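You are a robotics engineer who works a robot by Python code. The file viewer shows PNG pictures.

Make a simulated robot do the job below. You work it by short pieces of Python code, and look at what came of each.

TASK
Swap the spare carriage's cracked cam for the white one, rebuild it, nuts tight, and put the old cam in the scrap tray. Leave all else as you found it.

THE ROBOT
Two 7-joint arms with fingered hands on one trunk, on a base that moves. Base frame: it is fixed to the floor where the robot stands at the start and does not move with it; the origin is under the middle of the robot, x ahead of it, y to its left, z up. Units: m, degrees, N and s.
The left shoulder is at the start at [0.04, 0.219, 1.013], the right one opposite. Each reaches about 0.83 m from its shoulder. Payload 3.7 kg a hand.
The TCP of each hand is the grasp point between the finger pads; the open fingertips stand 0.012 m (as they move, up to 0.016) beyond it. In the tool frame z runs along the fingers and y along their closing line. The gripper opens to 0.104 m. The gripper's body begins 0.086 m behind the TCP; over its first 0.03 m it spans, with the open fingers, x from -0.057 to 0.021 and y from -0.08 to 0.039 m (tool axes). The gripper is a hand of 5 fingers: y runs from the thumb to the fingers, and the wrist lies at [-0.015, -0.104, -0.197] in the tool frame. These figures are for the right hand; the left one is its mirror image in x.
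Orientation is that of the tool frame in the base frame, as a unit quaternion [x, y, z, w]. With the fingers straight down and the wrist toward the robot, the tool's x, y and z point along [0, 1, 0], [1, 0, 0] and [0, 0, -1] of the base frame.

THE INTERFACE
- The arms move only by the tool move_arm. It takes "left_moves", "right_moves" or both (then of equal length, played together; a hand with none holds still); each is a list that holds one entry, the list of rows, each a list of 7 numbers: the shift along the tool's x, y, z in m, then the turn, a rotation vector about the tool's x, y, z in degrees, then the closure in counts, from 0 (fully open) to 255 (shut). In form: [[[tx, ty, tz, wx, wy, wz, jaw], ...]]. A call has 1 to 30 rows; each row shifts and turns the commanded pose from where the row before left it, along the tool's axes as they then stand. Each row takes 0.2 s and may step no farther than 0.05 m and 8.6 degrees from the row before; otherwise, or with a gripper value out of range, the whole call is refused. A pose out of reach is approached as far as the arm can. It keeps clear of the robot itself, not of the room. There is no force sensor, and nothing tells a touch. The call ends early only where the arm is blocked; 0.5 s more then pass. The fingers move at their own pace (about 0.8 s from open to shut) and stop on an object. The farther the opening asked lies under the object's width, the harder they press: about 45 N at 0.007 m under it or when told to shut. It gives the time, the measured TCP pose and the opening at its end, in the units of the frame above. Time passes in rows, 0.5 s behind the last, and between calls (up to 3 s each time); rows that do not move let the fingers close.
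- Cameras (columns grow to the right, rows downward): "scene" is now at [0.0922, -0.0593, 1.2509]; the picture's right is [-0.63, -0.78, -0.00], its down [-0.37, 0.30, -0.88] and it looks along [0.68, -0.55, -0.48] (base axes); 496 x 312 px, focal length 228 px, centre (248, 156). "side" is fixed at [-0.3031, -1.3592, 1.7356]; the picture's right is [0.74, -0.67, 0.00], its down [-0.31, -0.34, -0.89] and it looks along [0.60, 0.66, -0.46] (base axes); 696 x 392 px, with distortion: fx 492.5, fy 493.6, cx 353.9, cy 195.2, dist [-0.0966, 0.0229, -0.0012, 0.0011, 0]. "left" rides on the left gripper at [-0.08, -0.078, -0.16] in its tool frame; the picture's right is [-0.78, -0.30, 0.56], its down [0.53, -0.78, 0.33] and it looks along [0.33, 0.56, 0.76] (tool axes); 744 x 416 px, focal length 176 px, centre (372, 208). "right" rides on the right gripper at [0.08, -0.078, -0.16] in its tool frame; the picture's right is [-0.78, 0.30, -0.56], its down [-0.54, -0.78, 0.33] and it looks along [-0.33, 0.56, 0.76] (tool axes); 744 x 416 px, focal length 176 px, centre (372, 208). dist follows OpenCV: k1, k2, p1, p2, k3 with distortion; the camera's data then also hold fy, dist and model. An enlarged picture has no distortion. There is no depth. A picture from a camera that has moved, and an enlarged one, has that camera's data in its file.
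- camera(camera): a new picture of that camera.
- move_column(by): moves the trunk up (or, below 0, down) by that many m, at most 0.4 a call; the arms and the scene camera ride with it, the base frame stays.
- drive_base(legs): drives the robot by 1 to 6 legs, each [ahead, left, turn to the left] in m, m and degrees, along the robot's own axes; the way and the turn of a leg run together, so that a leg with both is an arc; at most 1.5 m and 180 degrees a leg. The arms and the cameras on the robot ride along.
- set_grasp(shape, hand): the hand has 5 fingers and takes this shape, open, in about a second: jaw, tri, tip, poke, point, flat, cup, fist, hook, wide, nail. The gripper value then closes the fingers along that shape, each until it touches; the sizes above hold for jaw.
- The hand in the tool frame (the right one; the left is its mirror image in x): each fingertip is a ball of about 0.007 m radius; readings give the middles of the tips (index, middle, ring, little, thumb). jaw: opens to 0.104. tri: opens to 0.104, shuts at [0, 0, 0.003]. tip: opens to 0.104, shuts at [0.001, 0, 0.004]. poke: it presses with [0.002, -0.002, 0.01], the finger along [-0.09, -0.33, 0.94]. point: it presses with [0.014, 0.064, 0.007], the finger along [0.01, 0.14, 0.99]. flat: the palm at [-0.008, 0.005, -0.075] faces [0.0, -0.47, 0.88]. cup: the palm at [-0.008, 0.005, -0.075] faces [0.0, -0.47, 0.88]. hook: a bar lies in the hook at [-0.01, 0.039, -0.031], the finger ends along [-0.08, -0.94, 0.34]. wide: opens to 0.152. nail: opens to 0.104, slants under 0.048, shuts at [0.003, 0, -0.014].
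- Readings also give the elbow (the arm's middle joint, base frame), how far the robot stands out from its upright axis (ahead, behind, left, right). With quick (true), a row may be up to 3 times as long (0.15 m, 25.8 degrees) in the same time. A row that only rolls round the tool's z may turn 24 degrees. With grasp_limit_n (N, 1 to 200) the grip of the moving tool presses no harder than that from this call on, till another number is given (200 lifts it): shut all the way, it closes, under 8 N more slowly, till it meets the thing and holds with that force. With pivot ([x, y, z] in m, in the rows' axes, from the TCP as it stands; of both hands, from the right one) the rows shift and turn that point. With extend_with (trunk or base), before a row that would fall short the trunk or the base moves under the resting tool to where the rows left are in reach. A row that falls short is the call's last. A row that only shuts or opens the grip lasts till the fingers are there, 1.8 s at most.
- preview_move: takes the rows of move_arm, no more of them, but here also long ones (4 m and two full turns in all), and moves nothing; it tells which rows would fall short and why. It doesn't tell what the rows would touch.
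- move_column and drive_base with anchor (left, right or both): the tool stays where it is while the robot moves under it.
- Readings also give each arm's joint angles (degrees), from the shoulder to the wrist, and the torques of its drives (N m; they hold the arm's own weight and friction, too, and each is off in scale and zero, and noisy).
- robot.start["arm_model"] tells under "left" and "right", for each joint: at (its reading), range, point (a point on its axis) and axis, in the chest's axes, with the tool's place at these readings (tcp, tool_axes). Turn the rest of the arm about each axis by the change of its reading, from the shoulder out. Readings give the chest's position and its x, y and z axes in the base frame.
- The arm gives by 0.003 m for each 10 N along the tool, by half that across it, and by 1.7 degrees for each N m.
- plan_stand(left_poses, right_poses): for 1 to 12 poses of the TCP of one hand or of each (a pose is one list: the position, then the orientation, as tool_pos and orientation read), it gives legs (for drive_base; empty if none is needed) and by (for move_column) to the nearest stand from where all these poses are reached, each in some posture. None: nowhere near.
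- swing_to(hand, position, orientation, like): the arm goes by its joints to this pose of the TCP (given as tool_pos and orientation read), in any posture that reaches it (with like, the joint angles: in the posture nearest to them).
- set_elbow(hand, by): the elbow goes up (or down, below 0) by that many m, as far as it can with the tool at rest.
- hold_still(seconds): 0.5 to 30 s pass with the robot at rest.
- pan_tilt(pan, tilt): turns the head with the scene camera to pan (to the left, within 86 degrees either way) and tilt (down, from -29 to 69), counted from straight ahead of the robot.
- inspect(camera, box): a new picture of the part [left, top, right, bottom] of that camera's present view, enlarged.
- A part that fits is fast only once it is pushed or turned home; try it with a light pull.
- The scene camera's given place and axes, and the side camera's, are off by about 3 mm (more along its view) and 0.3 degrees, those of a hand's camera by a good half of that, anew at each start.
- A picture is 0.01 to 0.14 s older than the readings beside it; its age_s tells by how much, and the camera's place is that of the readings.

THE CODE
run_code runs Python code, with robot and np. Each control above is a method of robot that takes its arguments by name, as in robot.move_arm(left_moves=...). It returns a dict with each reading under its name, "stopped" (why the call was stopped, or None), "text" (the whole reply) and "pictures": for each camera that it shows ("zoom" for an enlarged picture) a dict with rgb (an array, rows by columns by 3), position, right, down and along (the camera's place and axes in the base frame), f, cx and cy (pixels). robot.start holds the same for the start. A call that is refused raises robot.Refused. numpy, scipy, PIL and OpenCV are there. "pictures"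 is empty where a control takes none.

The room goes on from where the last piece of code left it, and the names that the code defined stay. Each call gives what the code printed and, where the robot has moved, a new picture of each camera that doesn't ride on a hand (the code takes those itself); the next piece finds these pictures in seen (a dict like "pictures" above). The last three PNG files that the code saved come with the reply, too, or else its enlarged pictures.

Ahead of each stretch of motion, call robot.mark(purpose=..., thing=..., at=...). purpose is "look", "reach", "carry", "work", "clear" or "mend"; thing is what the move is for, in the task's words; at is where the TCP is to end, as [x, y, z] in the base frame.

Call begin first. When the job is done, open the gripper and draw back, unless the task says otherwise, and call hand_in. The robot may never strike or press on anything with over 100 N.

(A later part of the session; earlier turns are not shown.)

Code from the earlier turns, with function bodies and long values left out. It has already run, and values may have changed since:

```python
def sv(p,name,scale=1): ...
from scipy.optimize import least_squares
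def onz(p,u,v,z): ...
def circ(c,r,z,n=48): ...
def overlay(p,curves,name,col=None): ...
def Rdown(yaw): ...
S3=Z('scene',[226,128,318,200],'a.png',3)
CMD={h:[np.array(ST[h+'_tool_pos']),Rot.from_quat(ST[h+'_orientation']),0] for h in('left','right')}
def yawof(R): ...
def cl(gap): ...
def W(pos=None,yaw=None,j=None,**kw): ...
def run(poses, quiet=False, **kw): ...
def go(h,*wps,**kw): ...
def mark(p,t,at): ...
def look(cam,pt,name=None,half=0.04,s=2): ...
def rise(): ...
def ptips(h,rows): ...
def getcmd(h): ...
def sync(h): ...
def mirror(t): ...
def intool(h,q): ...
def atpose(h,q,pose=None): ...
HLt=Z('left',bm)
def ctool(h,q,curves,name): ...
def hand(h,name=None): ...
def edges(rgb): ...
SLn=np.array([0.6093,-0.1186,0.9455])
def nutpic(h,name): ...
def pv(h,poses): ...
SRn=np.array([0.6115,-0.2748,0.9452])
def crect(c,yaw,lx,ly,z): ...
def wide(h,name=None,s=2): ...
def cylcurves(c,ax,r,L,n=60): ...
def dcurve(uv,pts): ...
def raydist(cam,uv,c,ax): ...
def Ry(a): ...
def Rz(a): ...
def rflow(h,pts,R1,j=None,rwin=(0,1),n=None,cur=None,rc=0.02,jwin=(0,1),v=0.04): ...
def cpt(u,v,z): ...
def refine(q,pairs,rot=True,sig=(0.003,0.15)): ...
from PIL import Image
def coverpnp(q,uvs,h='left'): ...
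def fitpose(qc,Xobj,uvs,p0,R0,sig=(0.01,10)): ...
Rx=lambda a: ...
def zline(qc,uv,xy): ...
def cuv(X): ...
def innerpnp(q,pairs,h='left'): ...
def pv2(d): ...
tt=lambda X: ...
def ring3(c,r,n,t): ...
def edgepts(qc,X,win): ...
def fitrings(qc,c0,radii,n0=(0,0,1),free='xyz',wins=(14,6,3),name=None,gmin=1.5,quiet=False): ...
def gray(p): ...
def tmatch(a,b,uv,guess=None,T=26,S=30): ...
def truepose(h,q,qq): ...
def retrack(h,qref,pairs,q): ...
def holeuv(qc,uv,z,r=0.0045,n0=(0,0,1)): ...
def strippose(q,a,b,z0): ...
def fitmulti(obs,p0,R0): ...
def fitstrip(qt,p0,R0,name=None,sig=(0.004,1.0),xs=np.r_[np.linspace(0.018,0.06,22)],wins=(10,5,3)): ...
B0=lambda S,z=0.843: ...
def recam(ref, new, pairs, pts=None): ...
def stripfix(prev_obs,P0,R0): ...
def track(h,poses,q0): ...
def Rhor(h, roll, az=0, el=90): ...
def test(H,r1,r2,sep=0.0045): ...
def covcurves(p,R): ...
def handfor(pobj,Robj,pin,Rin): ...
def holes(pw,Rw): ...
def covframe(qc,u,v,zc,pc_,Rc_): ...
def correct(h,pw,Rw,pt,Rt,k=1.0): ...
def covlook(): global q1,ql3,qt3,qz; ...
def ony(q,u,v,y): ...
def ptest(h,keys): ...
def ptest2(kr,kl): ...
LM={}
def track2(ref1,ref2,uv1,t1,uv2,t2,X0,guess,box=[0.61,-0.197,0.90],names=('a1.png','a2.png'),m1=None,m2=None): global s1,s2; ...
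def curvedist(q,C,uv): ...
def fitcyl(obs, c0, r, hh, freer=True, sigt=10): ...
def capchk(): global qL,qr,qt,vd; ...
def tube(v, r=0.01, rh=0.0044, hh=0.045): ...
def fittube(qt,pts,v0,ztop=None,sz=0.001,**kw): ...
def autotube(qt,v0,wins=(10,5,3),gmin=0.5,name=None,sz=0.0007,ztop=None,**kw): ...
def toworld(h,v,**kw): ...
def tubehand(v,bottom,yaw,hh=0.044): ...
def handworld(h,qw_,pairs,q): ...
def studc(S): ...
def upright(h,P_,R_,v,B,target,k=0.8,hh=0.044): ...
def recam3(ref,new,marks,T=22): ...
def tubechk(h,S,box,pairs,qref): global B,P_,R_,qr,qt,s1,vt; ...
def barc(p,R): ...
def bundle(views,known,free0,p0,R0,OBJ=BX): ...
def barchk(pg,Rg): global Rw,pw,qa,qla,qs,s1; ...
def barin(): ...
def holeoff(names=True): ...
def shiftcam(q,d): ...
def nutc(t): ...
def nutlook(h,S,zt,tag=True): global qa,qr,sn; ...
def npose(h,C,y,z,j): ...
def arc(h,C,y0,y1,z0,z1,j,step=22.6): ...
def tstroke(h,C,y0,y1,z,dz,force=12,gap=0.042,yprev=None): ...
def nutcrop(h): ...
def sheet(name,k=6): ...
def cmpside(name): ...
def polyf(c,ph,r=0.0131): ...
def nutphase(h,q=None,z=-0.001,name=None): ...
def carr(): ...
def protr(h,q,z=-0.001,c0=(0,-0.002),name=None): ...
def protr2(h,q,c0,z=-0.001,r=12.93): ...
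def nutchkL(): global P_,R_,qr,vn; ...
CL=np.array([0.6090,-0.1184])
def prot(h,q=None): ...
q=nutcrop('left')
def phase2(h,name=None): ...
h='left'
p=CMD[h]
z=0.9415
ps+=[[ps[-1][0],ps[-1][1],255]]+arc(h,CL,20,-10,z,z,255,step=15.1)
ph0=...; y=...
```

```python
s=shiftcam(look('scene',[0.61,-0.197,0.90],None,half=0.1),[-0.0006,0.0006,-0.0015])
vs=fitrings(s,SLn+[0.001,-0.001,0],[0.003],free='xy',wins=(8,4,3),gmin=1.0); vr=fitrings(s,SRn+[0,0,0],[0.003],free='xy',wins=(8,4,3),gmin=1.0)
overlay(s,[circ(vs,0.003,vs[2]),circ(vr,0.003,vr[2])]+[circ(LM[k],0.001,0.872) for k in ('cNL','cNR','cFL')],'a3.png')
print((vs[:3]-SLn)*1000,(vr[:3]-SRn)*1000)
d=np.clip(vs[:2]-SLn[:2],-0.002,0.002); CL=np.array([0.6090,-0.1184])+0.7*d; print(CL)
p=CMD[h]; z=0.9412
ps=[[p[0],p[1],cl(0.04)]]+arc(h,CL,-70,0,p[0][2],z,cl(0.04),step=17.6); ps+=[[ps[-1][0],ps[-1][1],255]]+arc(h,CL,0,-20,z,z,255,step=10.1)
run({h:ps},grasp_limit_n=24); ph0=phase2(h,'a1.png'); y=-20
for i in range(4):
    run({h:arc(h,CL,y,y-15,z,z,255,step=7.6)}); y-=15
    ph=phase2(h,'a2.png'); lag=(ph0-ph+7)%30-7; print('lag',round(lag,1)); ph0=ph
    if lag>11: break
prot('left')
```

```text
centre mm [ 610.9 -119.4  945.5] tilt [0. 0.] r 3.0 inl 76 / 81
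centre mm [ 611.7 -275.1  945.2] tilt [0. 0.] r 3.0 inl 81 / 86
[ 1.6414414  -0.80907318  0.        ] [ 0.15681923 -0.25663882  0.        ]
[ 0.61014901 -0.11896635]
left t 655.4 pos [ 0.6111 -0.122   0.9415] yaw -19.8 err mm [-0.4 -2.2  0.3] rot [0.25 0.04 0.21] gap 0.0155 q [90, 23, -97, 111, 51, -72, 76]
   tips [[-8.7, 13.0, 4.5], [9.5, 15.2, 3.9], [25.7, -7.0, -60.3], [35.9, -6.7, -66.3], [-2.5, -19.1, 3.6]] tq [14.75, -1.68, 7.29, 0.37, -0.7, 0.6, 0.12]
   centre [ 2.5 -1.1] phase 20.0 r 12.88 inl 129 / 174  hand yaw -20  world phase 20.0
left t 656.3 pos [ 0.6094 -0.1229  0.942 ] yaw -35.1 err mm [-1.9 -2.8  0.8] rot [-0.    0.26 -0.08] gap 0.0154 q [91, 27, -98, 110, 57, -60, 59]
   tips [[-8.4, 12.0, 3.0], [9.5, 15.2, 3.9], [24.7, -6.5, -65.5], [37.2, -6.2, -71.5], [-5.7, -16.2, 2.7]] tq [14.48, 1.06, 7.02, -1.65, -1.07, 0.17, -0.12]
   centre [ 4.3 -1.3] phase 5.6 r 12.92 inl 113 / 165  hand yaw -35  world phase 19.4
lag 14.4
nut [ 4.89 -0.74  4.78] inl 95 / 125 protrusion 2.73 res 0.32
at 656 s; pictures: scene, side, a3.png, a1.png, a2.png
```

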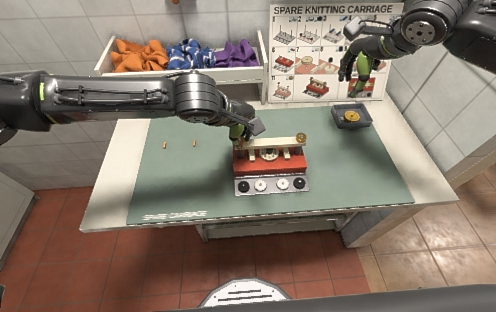

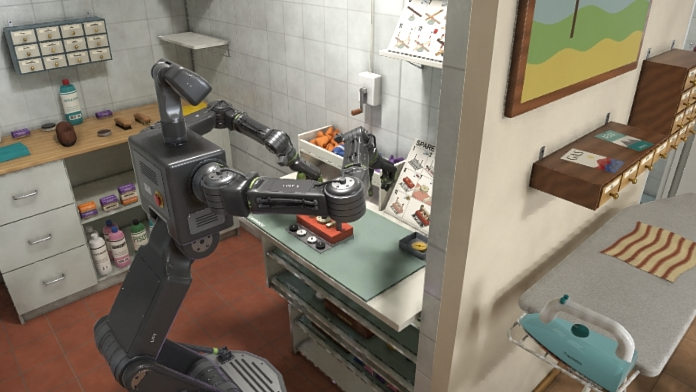

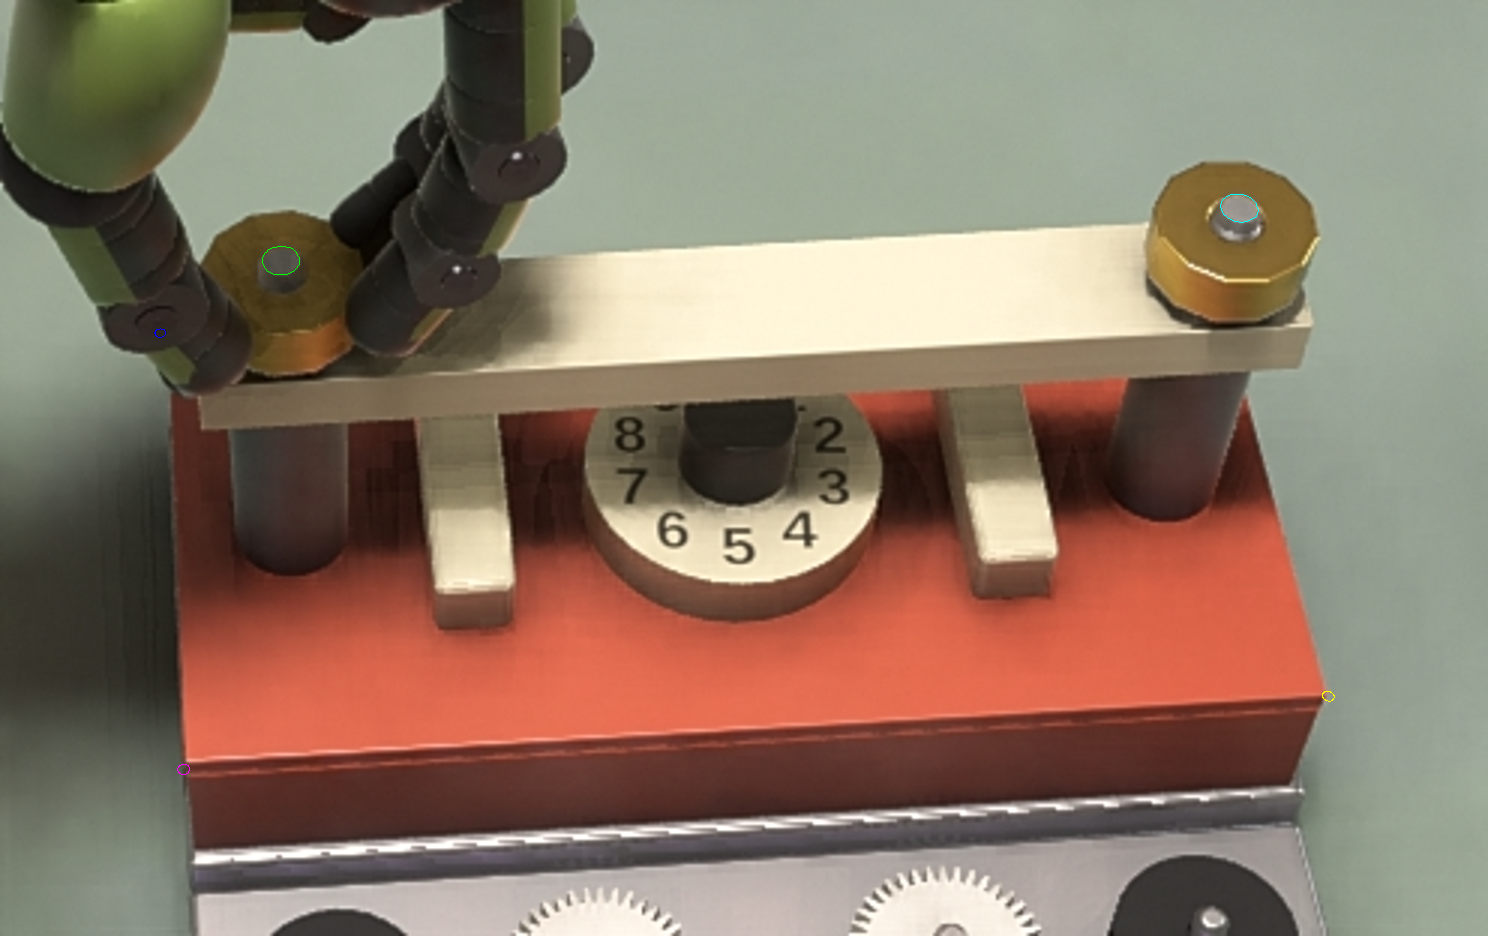

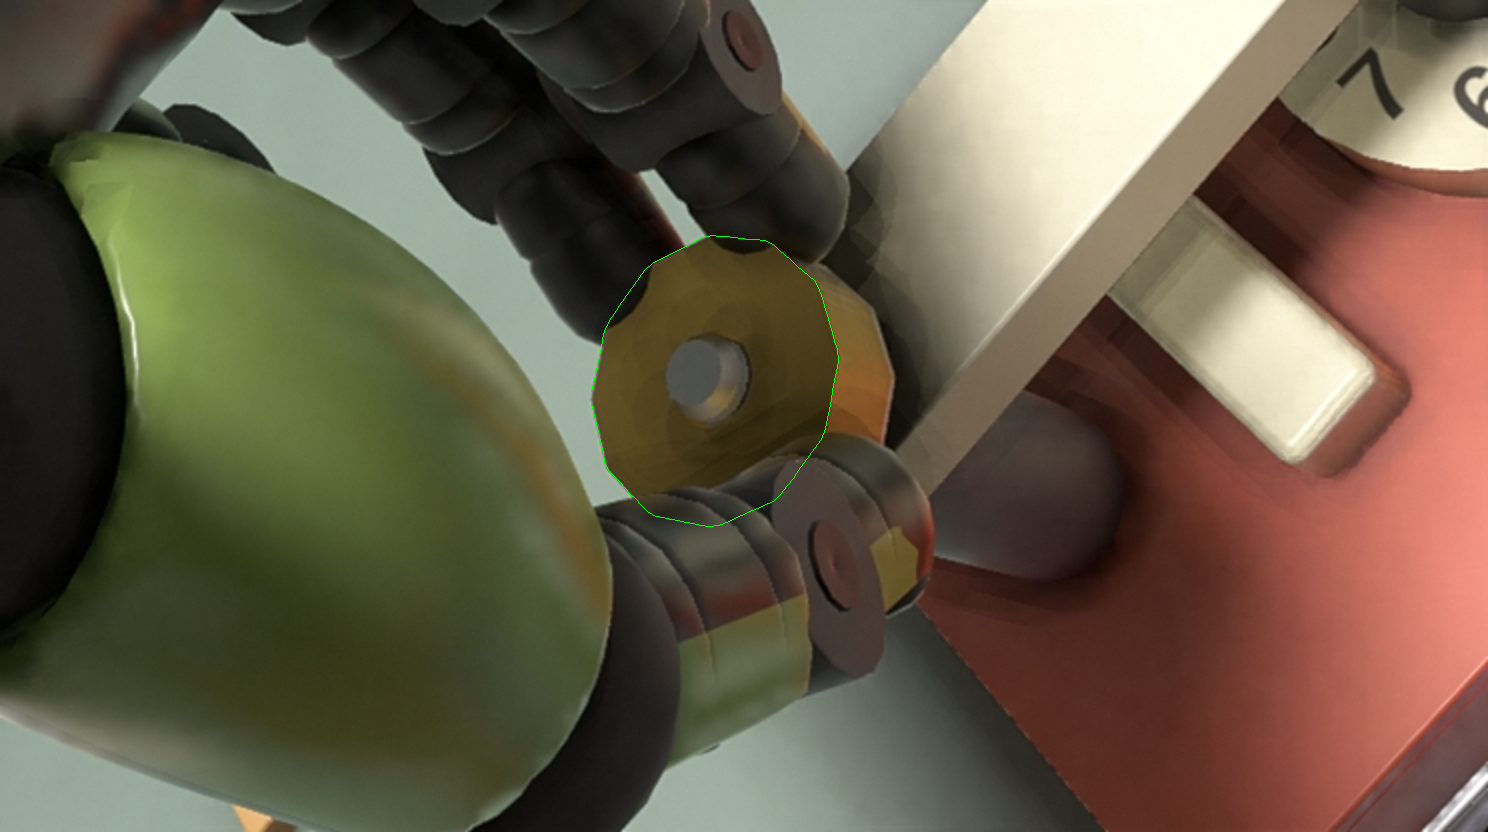

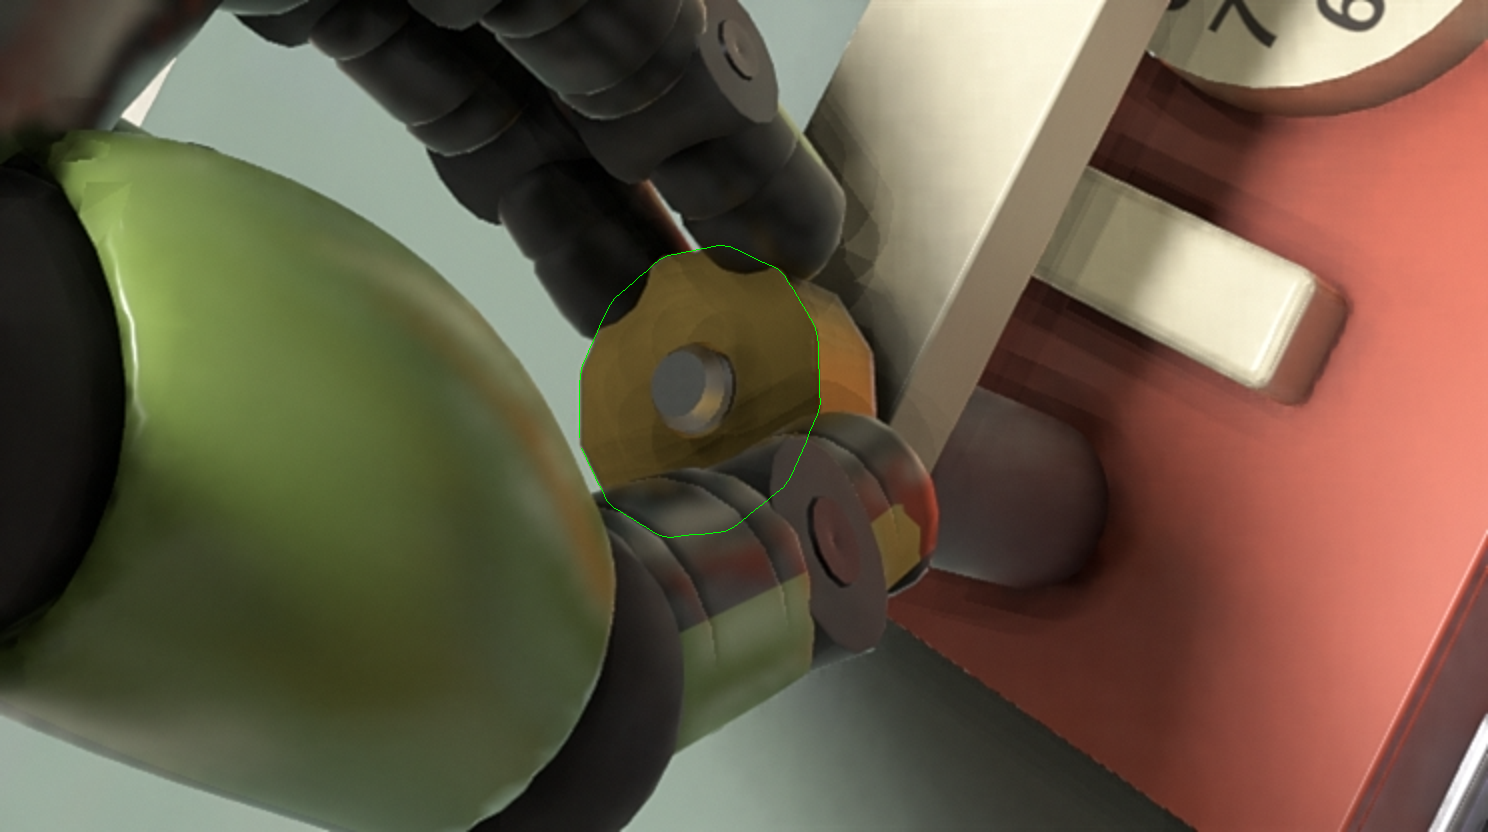

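```python
run({h:arc(h,CL,y,y-15,z,z,255,step=7.6)}); y-=15
ph=phase2(h,'a1.png'); lag=(ph0-ph+7)%30-7; print('lag',round(lag,1))
if lag>10:
    mark('clear','left nut',[0.61,-0.119,0.9415])
    go('left',W(j=cl(0.046),n=1)); phase2(h,'a2.png'); QNL=hand('left'); c=prot('left',QNL)
    for r_ in (12.85,13.0): protr2('left',QNL,c,r=r_)
```

```text
left t 657.2 pos [ 0.6055 -0.1253  0.9416] yaw -50.2 err mm [-5.4 -4.9  0.4] rot [-0.01  0.36 -0.23] gap 0.0144 q [91, 29, -98, 108, 67, -51, 38]
   tips [[-8.2, 5.2, 0.4], [9.7, 15.8, 3.5], [24.8, -3.9, -65.6], [37.2, -6.2, -71.5], [-2.8, -14.6, 2.1]] tq [17.48, 3.53, 7.54, -4.54, -1.85, -0.22, -0.28]
   centre [ 5.7 -2.6] phase 7.5 r 12.64 inl 41 / 95  hand yaw -50  world phase 2.5
lag -1.9
at 657 s; pictures: scene, side, a1.png
```

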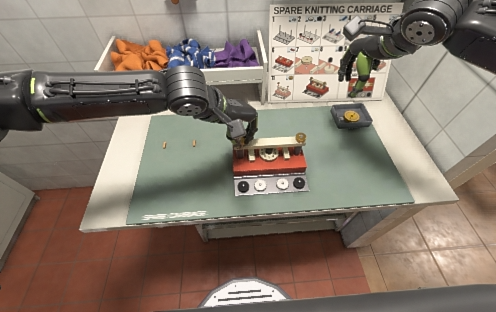

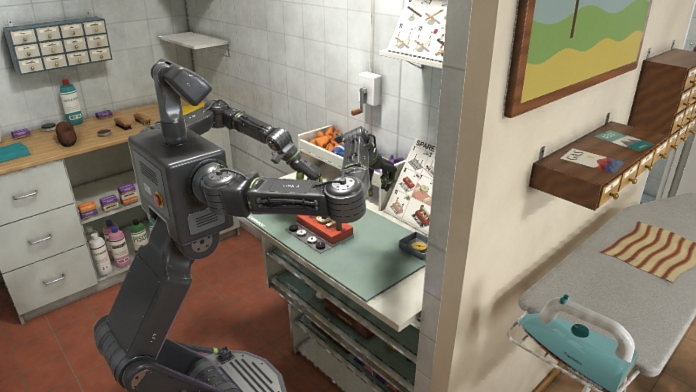

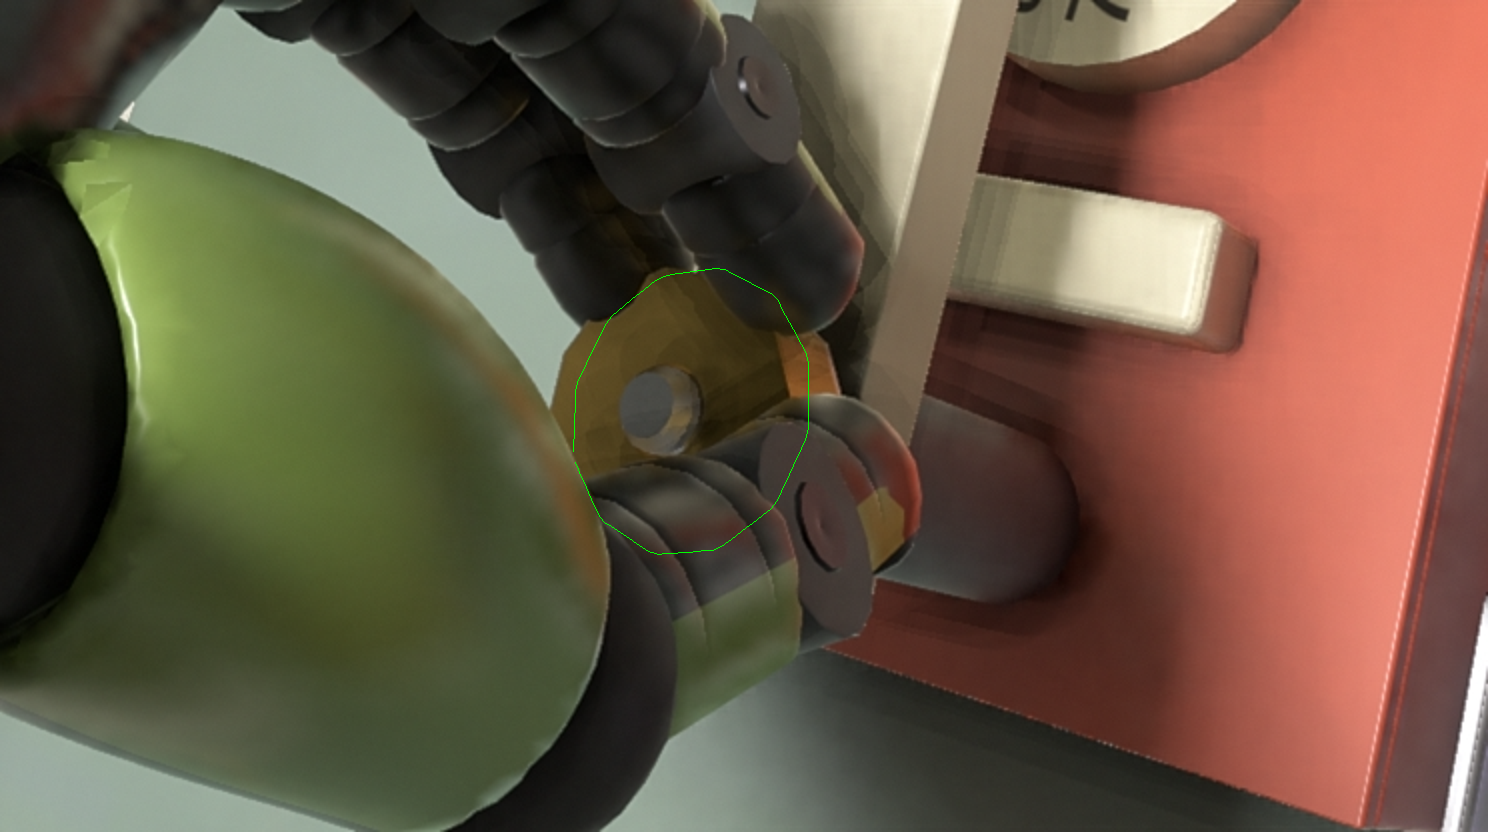

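```python
mark('clear','left nut',[0.61,-0.119,0.9415])
go('left',W(j=cl(0.046),n=1)); phase2(h,'a2.png'); QNL=hand('left'); c=prot('left',QNL)
for r_ in (12.85,13.0): protr2('left',QNL,c,r=r_)
```

```text
left t 658.7 pos [ 0.6108 -0.1206  0.9425] yaw -49.9 err mm [-0.1 -0.2  1.3] rot [0.14 0.29 0.13] gap 0.046 q [91, 29, -98, 108, 67, -51, 37]
   tips [[-9.2, 29.6, 3.7], [8.7, 31.3, 4.1], [24.7, -6.2, -55.9], [35.8, -8.1, -63.1], [-1.0, -31.4, 3.1]] tq [14.75, -1.13, 7.26, -0.66, -0.43, 0.68, 0.11]
   centre [ 3.4 -1.2] phase 22.4 r 12.85 inl 208 / 224  hand yaw -50  world phase 17.6
nut [ 3.93 -0.75 22.38] inl 167 / 172 protrusion 2.75 res 0.63
nut [ 4.   -0.68 22.53] inl 158 / 172 protrusion 2.61 res 0.64
nut [ 3.87 -0.82 22.24] inl 165 / 172 protrusion 2.87 res 0.6
at 659 s; pictures: scene, side, a2.png
```

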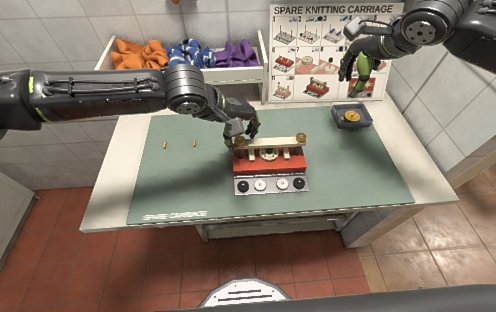

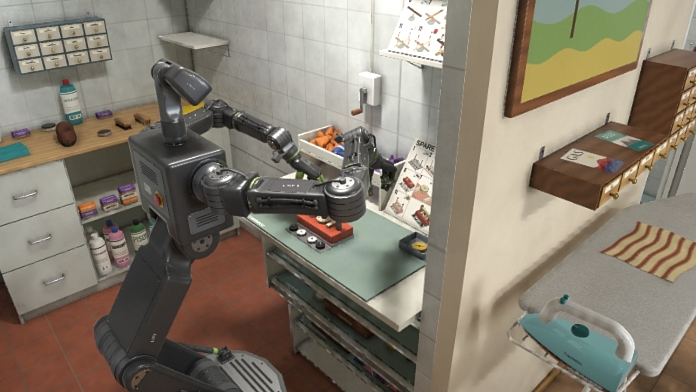

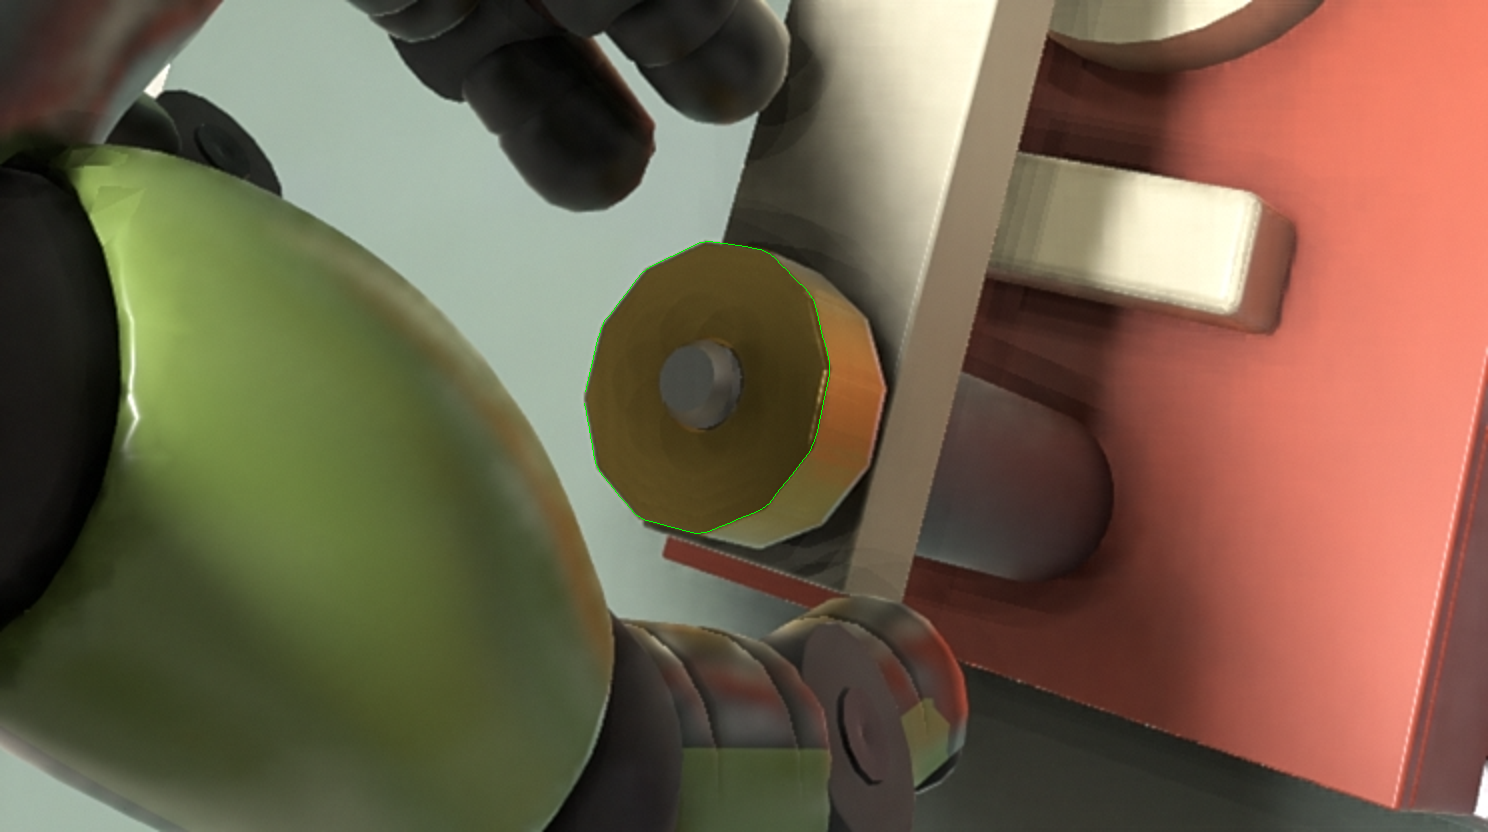

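```python
c=CMD['left'][0].copy()
mark('clear','left nut',[0.58,0.07,1.04])
pl_=rflow('left',[[c[0],c[1],1.0],[0.58,0.07,1.04]],Rdown(0),j=0,rwin=(0.25,1),jwin=(0.3,1),rc=0.02,n=9)
pr_=[[CMD['right'][0],CMD['right'][1],CMD['right'][2]*(1-(i+1)/len(pl_))] for i in range(len(pl_))]
print(pv2({'right':pr_,'left':pl_})); run({'right':pr_,'left':pl_})
look('scene',[0.61,-0.197,0.88],'a1.png',half=0.115)
sv(S3,'a2.png')
look('scene',[0.775,-0.495,0.85],'a3.png',half=0.06)
```

```text
True
right t 661.3 pos [ 0.6824 -0.3862  1.0389] yaw -0.0 err mm [ 2.4  3.8 -1.1] rot [ 0.24 -0.08  0.  ] gap 0.0994 q [99, 61, -90, 107, 69, -71, 49]
   tips [[9.2, 58.8, 2.2], [-9.2, 59.5, 4.3], [-25.1, -7.0, -56.0], [-36.9, -8.2, -62.6], [-0.1, -60.2, 2.1]] tq [12.63, -1.12, 6.62, -0.47, -0.55, 0.47, 0.05]
left t 661.3 pos [0.578  0.064  1.0433] yaw 0.2 err mm [-2.  -6.   3.3] rot [-0.16 -0.16  0.16] gap 0.0976 q [108, 55, -96, 131, 67, -81, 78]
   tips [[-9.2, 58.2, 2.8], [8.8, 58.9, 3.9], [24.7, -6.2, -55.9], [35.8, -8.1, -63.1], [-1.2, -59.0, 1.3]] tq [11.49, -2.75, 6.23, -2.68, -0.67, 0.24, 0.08]
at 663 s; pictures: scene, side, a1.png, a2.png, a3.png
```

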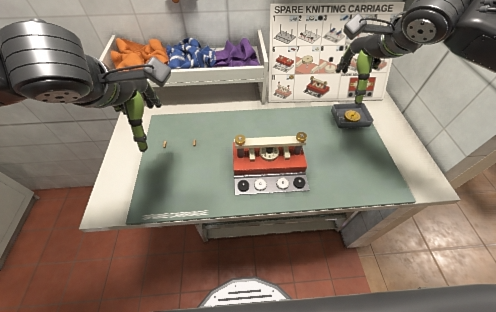

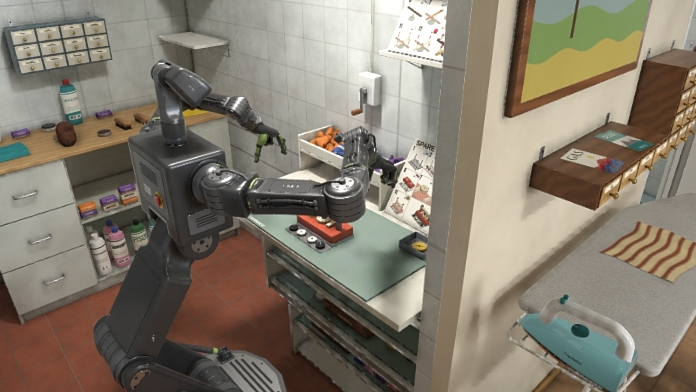

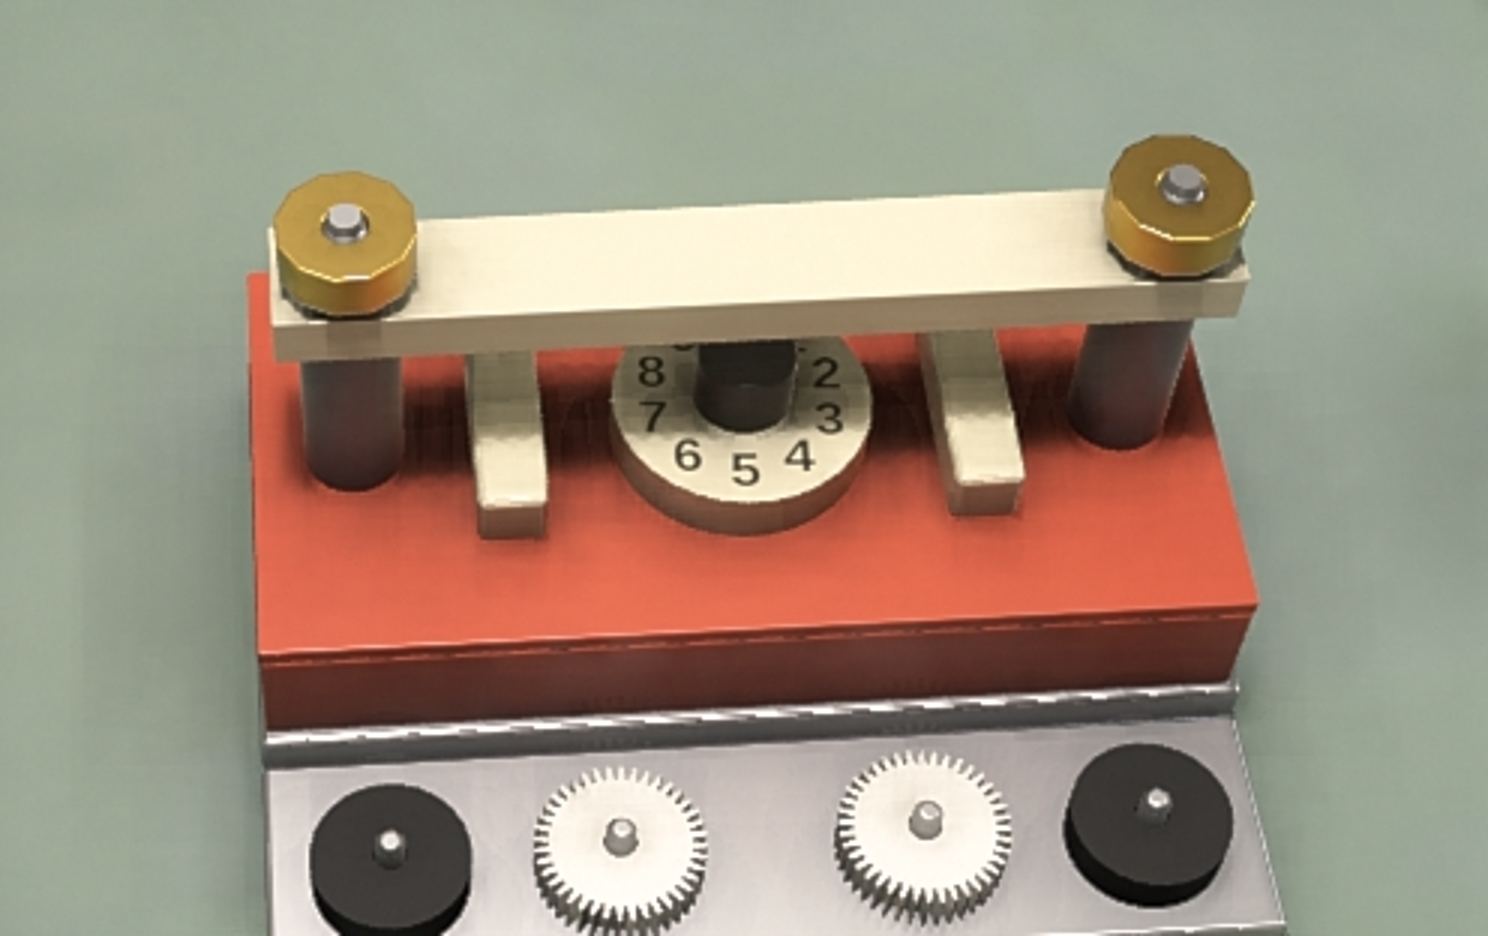

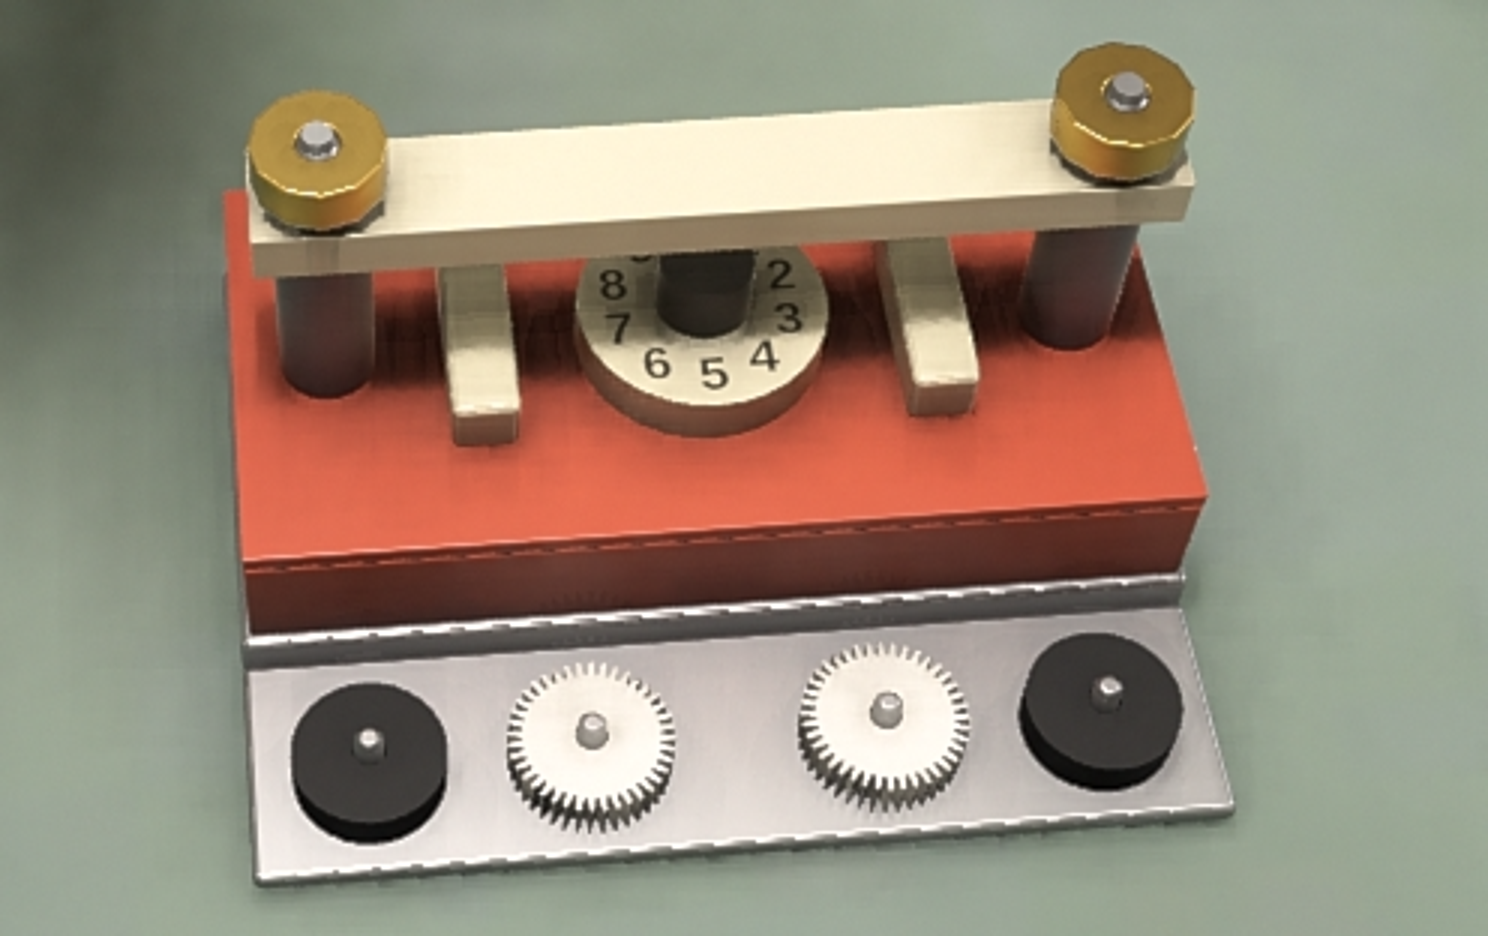

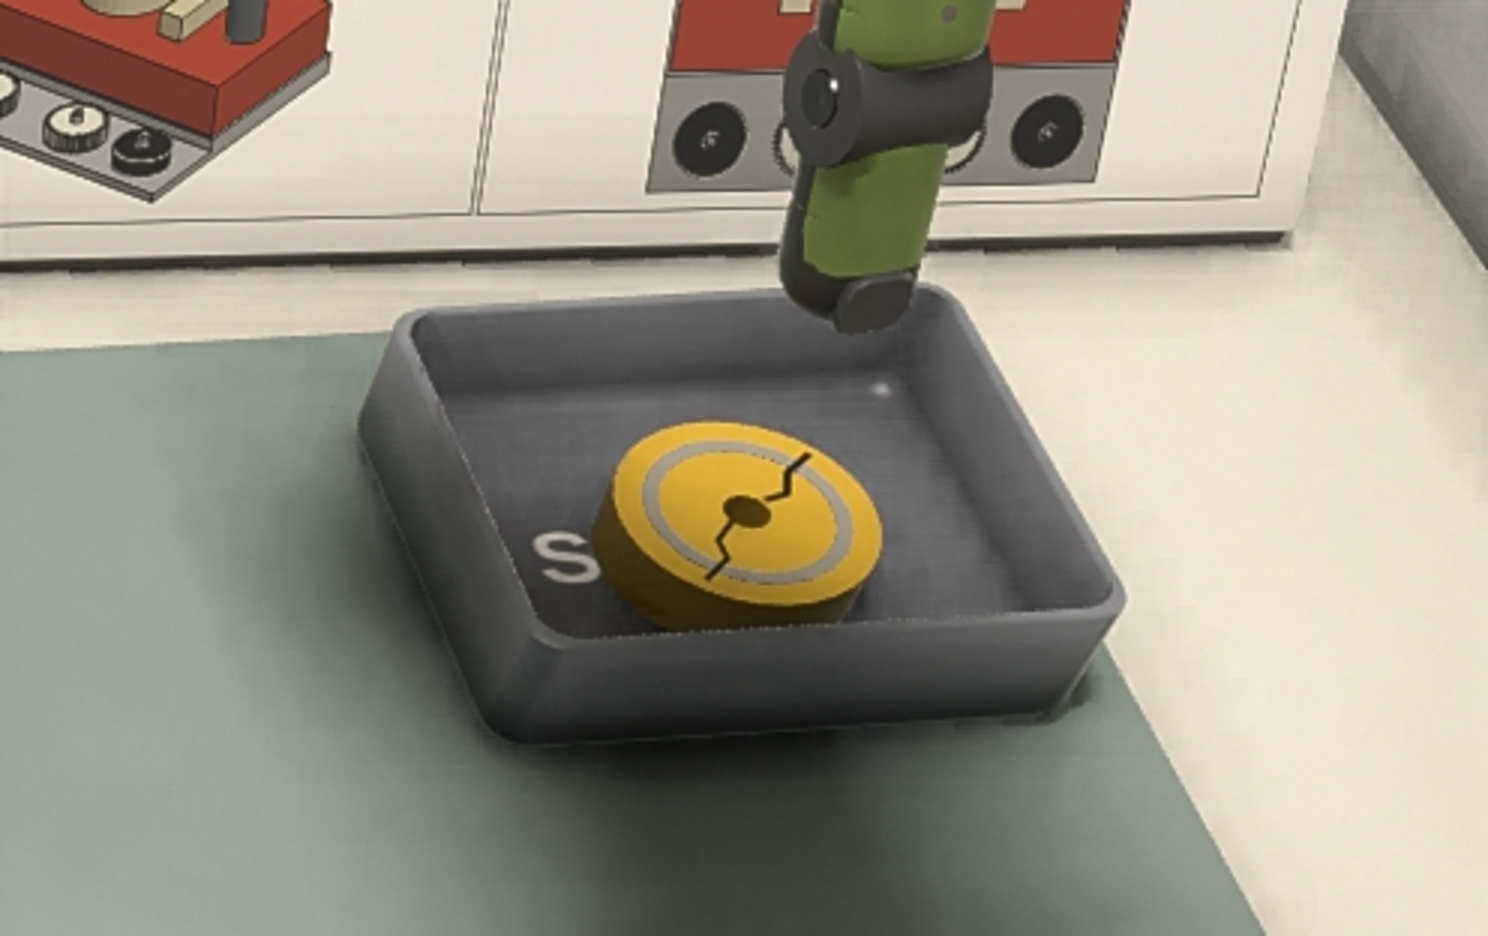

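```python
s=shiftcam(look('scene',[0.61,-0.197,0.90],None,half=0.1),[-0.0006,0.0006,-0.0015])
vs=fitrings(s,SLn+[0.002,0.0,0],[0.003],free='xy',wins=(12,6,3),gmin=1.0); vr=fitrings(s,SRn,[0.003],free='xy',wins=(12,6,3),gmin=1.0)
print('studs moved mm',((vs[:3]-SLn)*1000).round(1),((vr[:3]-SRn)*1000).round(1),'yaw',np.degrees(np.arctan2(-(vs[0]-vr[0]),vs[1]-vr[1])).round(2))
a=robot.start['pictures']['side']['rgb']; b=robot.camera(camera='side')['pictures']['side']['rgb']
Image.fromarray(np.vstack([a,b])).resize((1392,1568),Image.BICUBIC).save('a1.png')
```

```text
centre mm [ 612.4 -119.1  945.5] tilt [0. 0.] r 3.0 inl 80 / 86
centre mm [ 611.6 -274.7  945.2] tilt [0. 0.] r 3.0 inl 83 / 87
studs moved mm [ 3.1 -0.5  0. ] [0.1 0.1 0. ] yaw -0.3
at 666 s; pictures: a1.png
```

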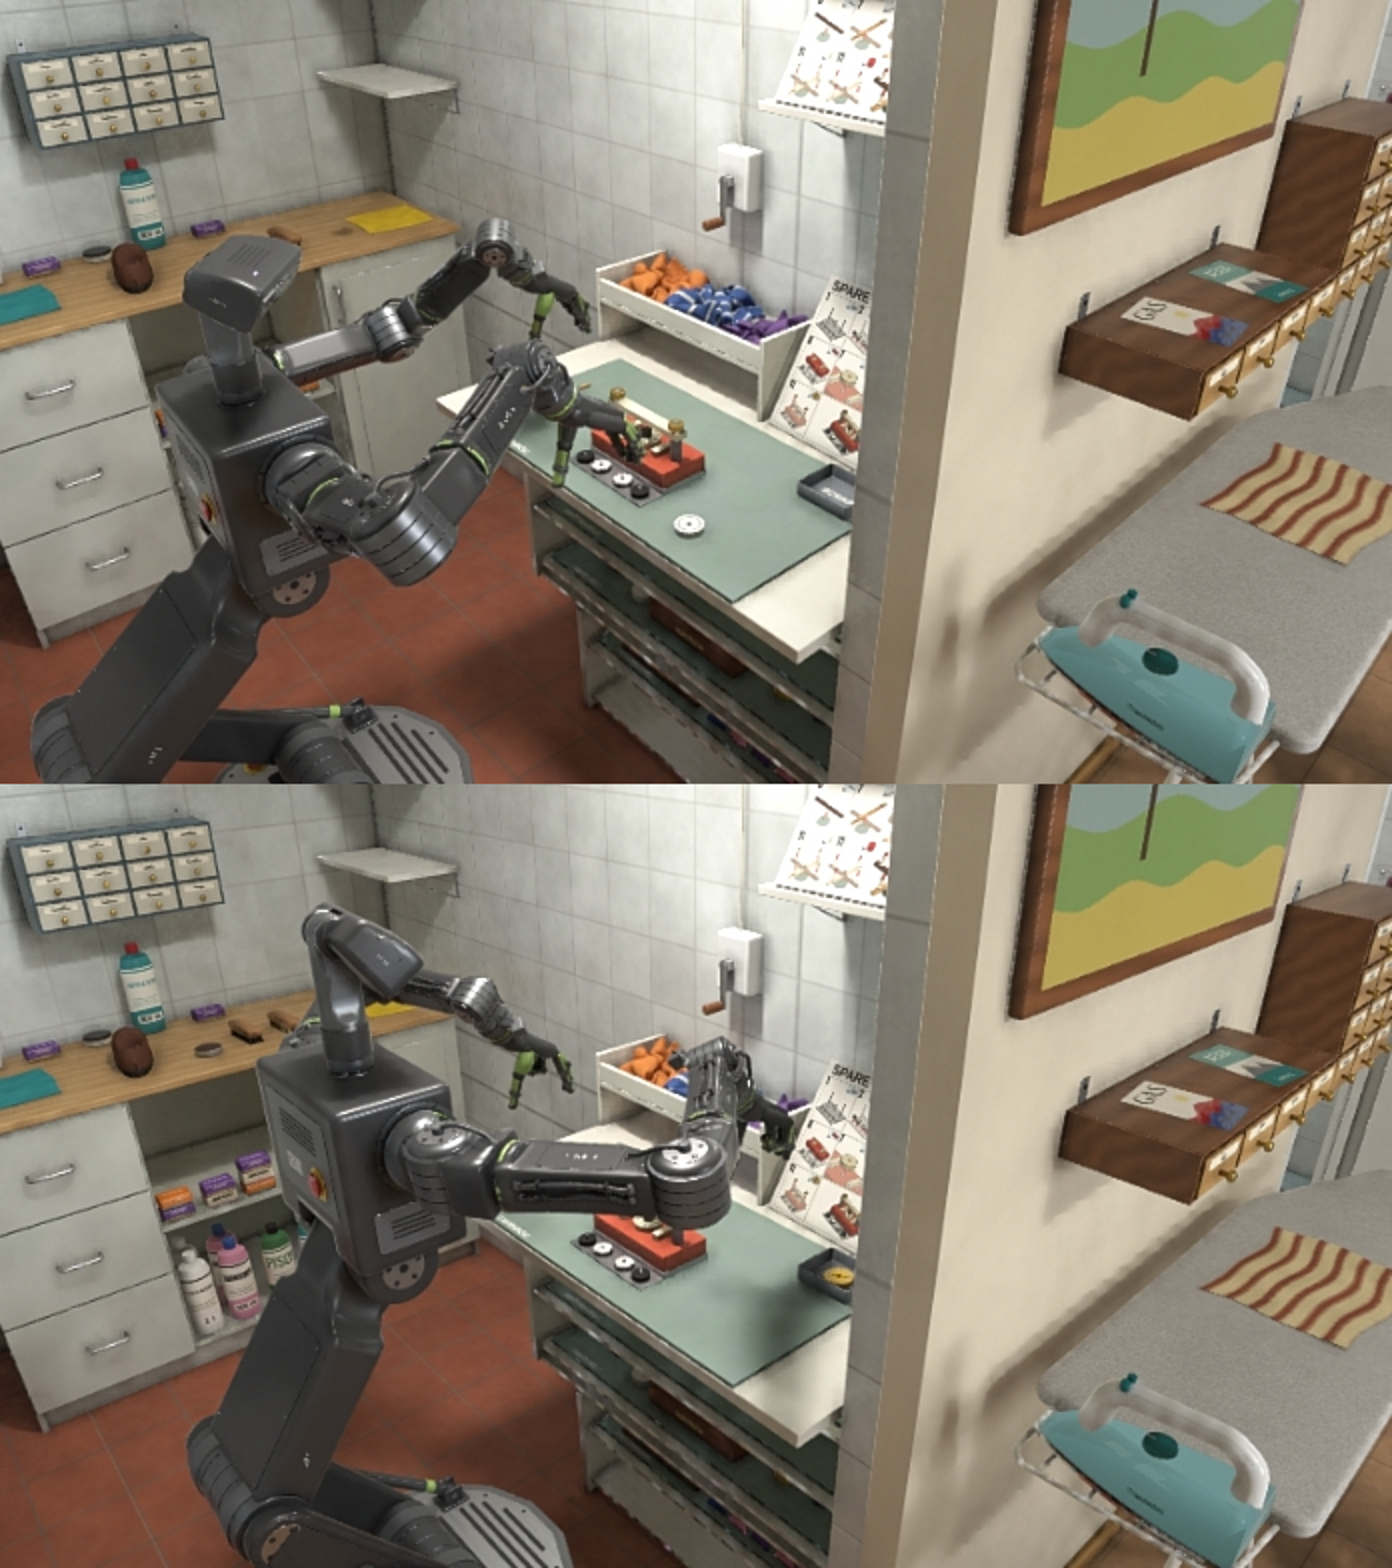

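Request:
hand_in()

```text
Handed in.
```

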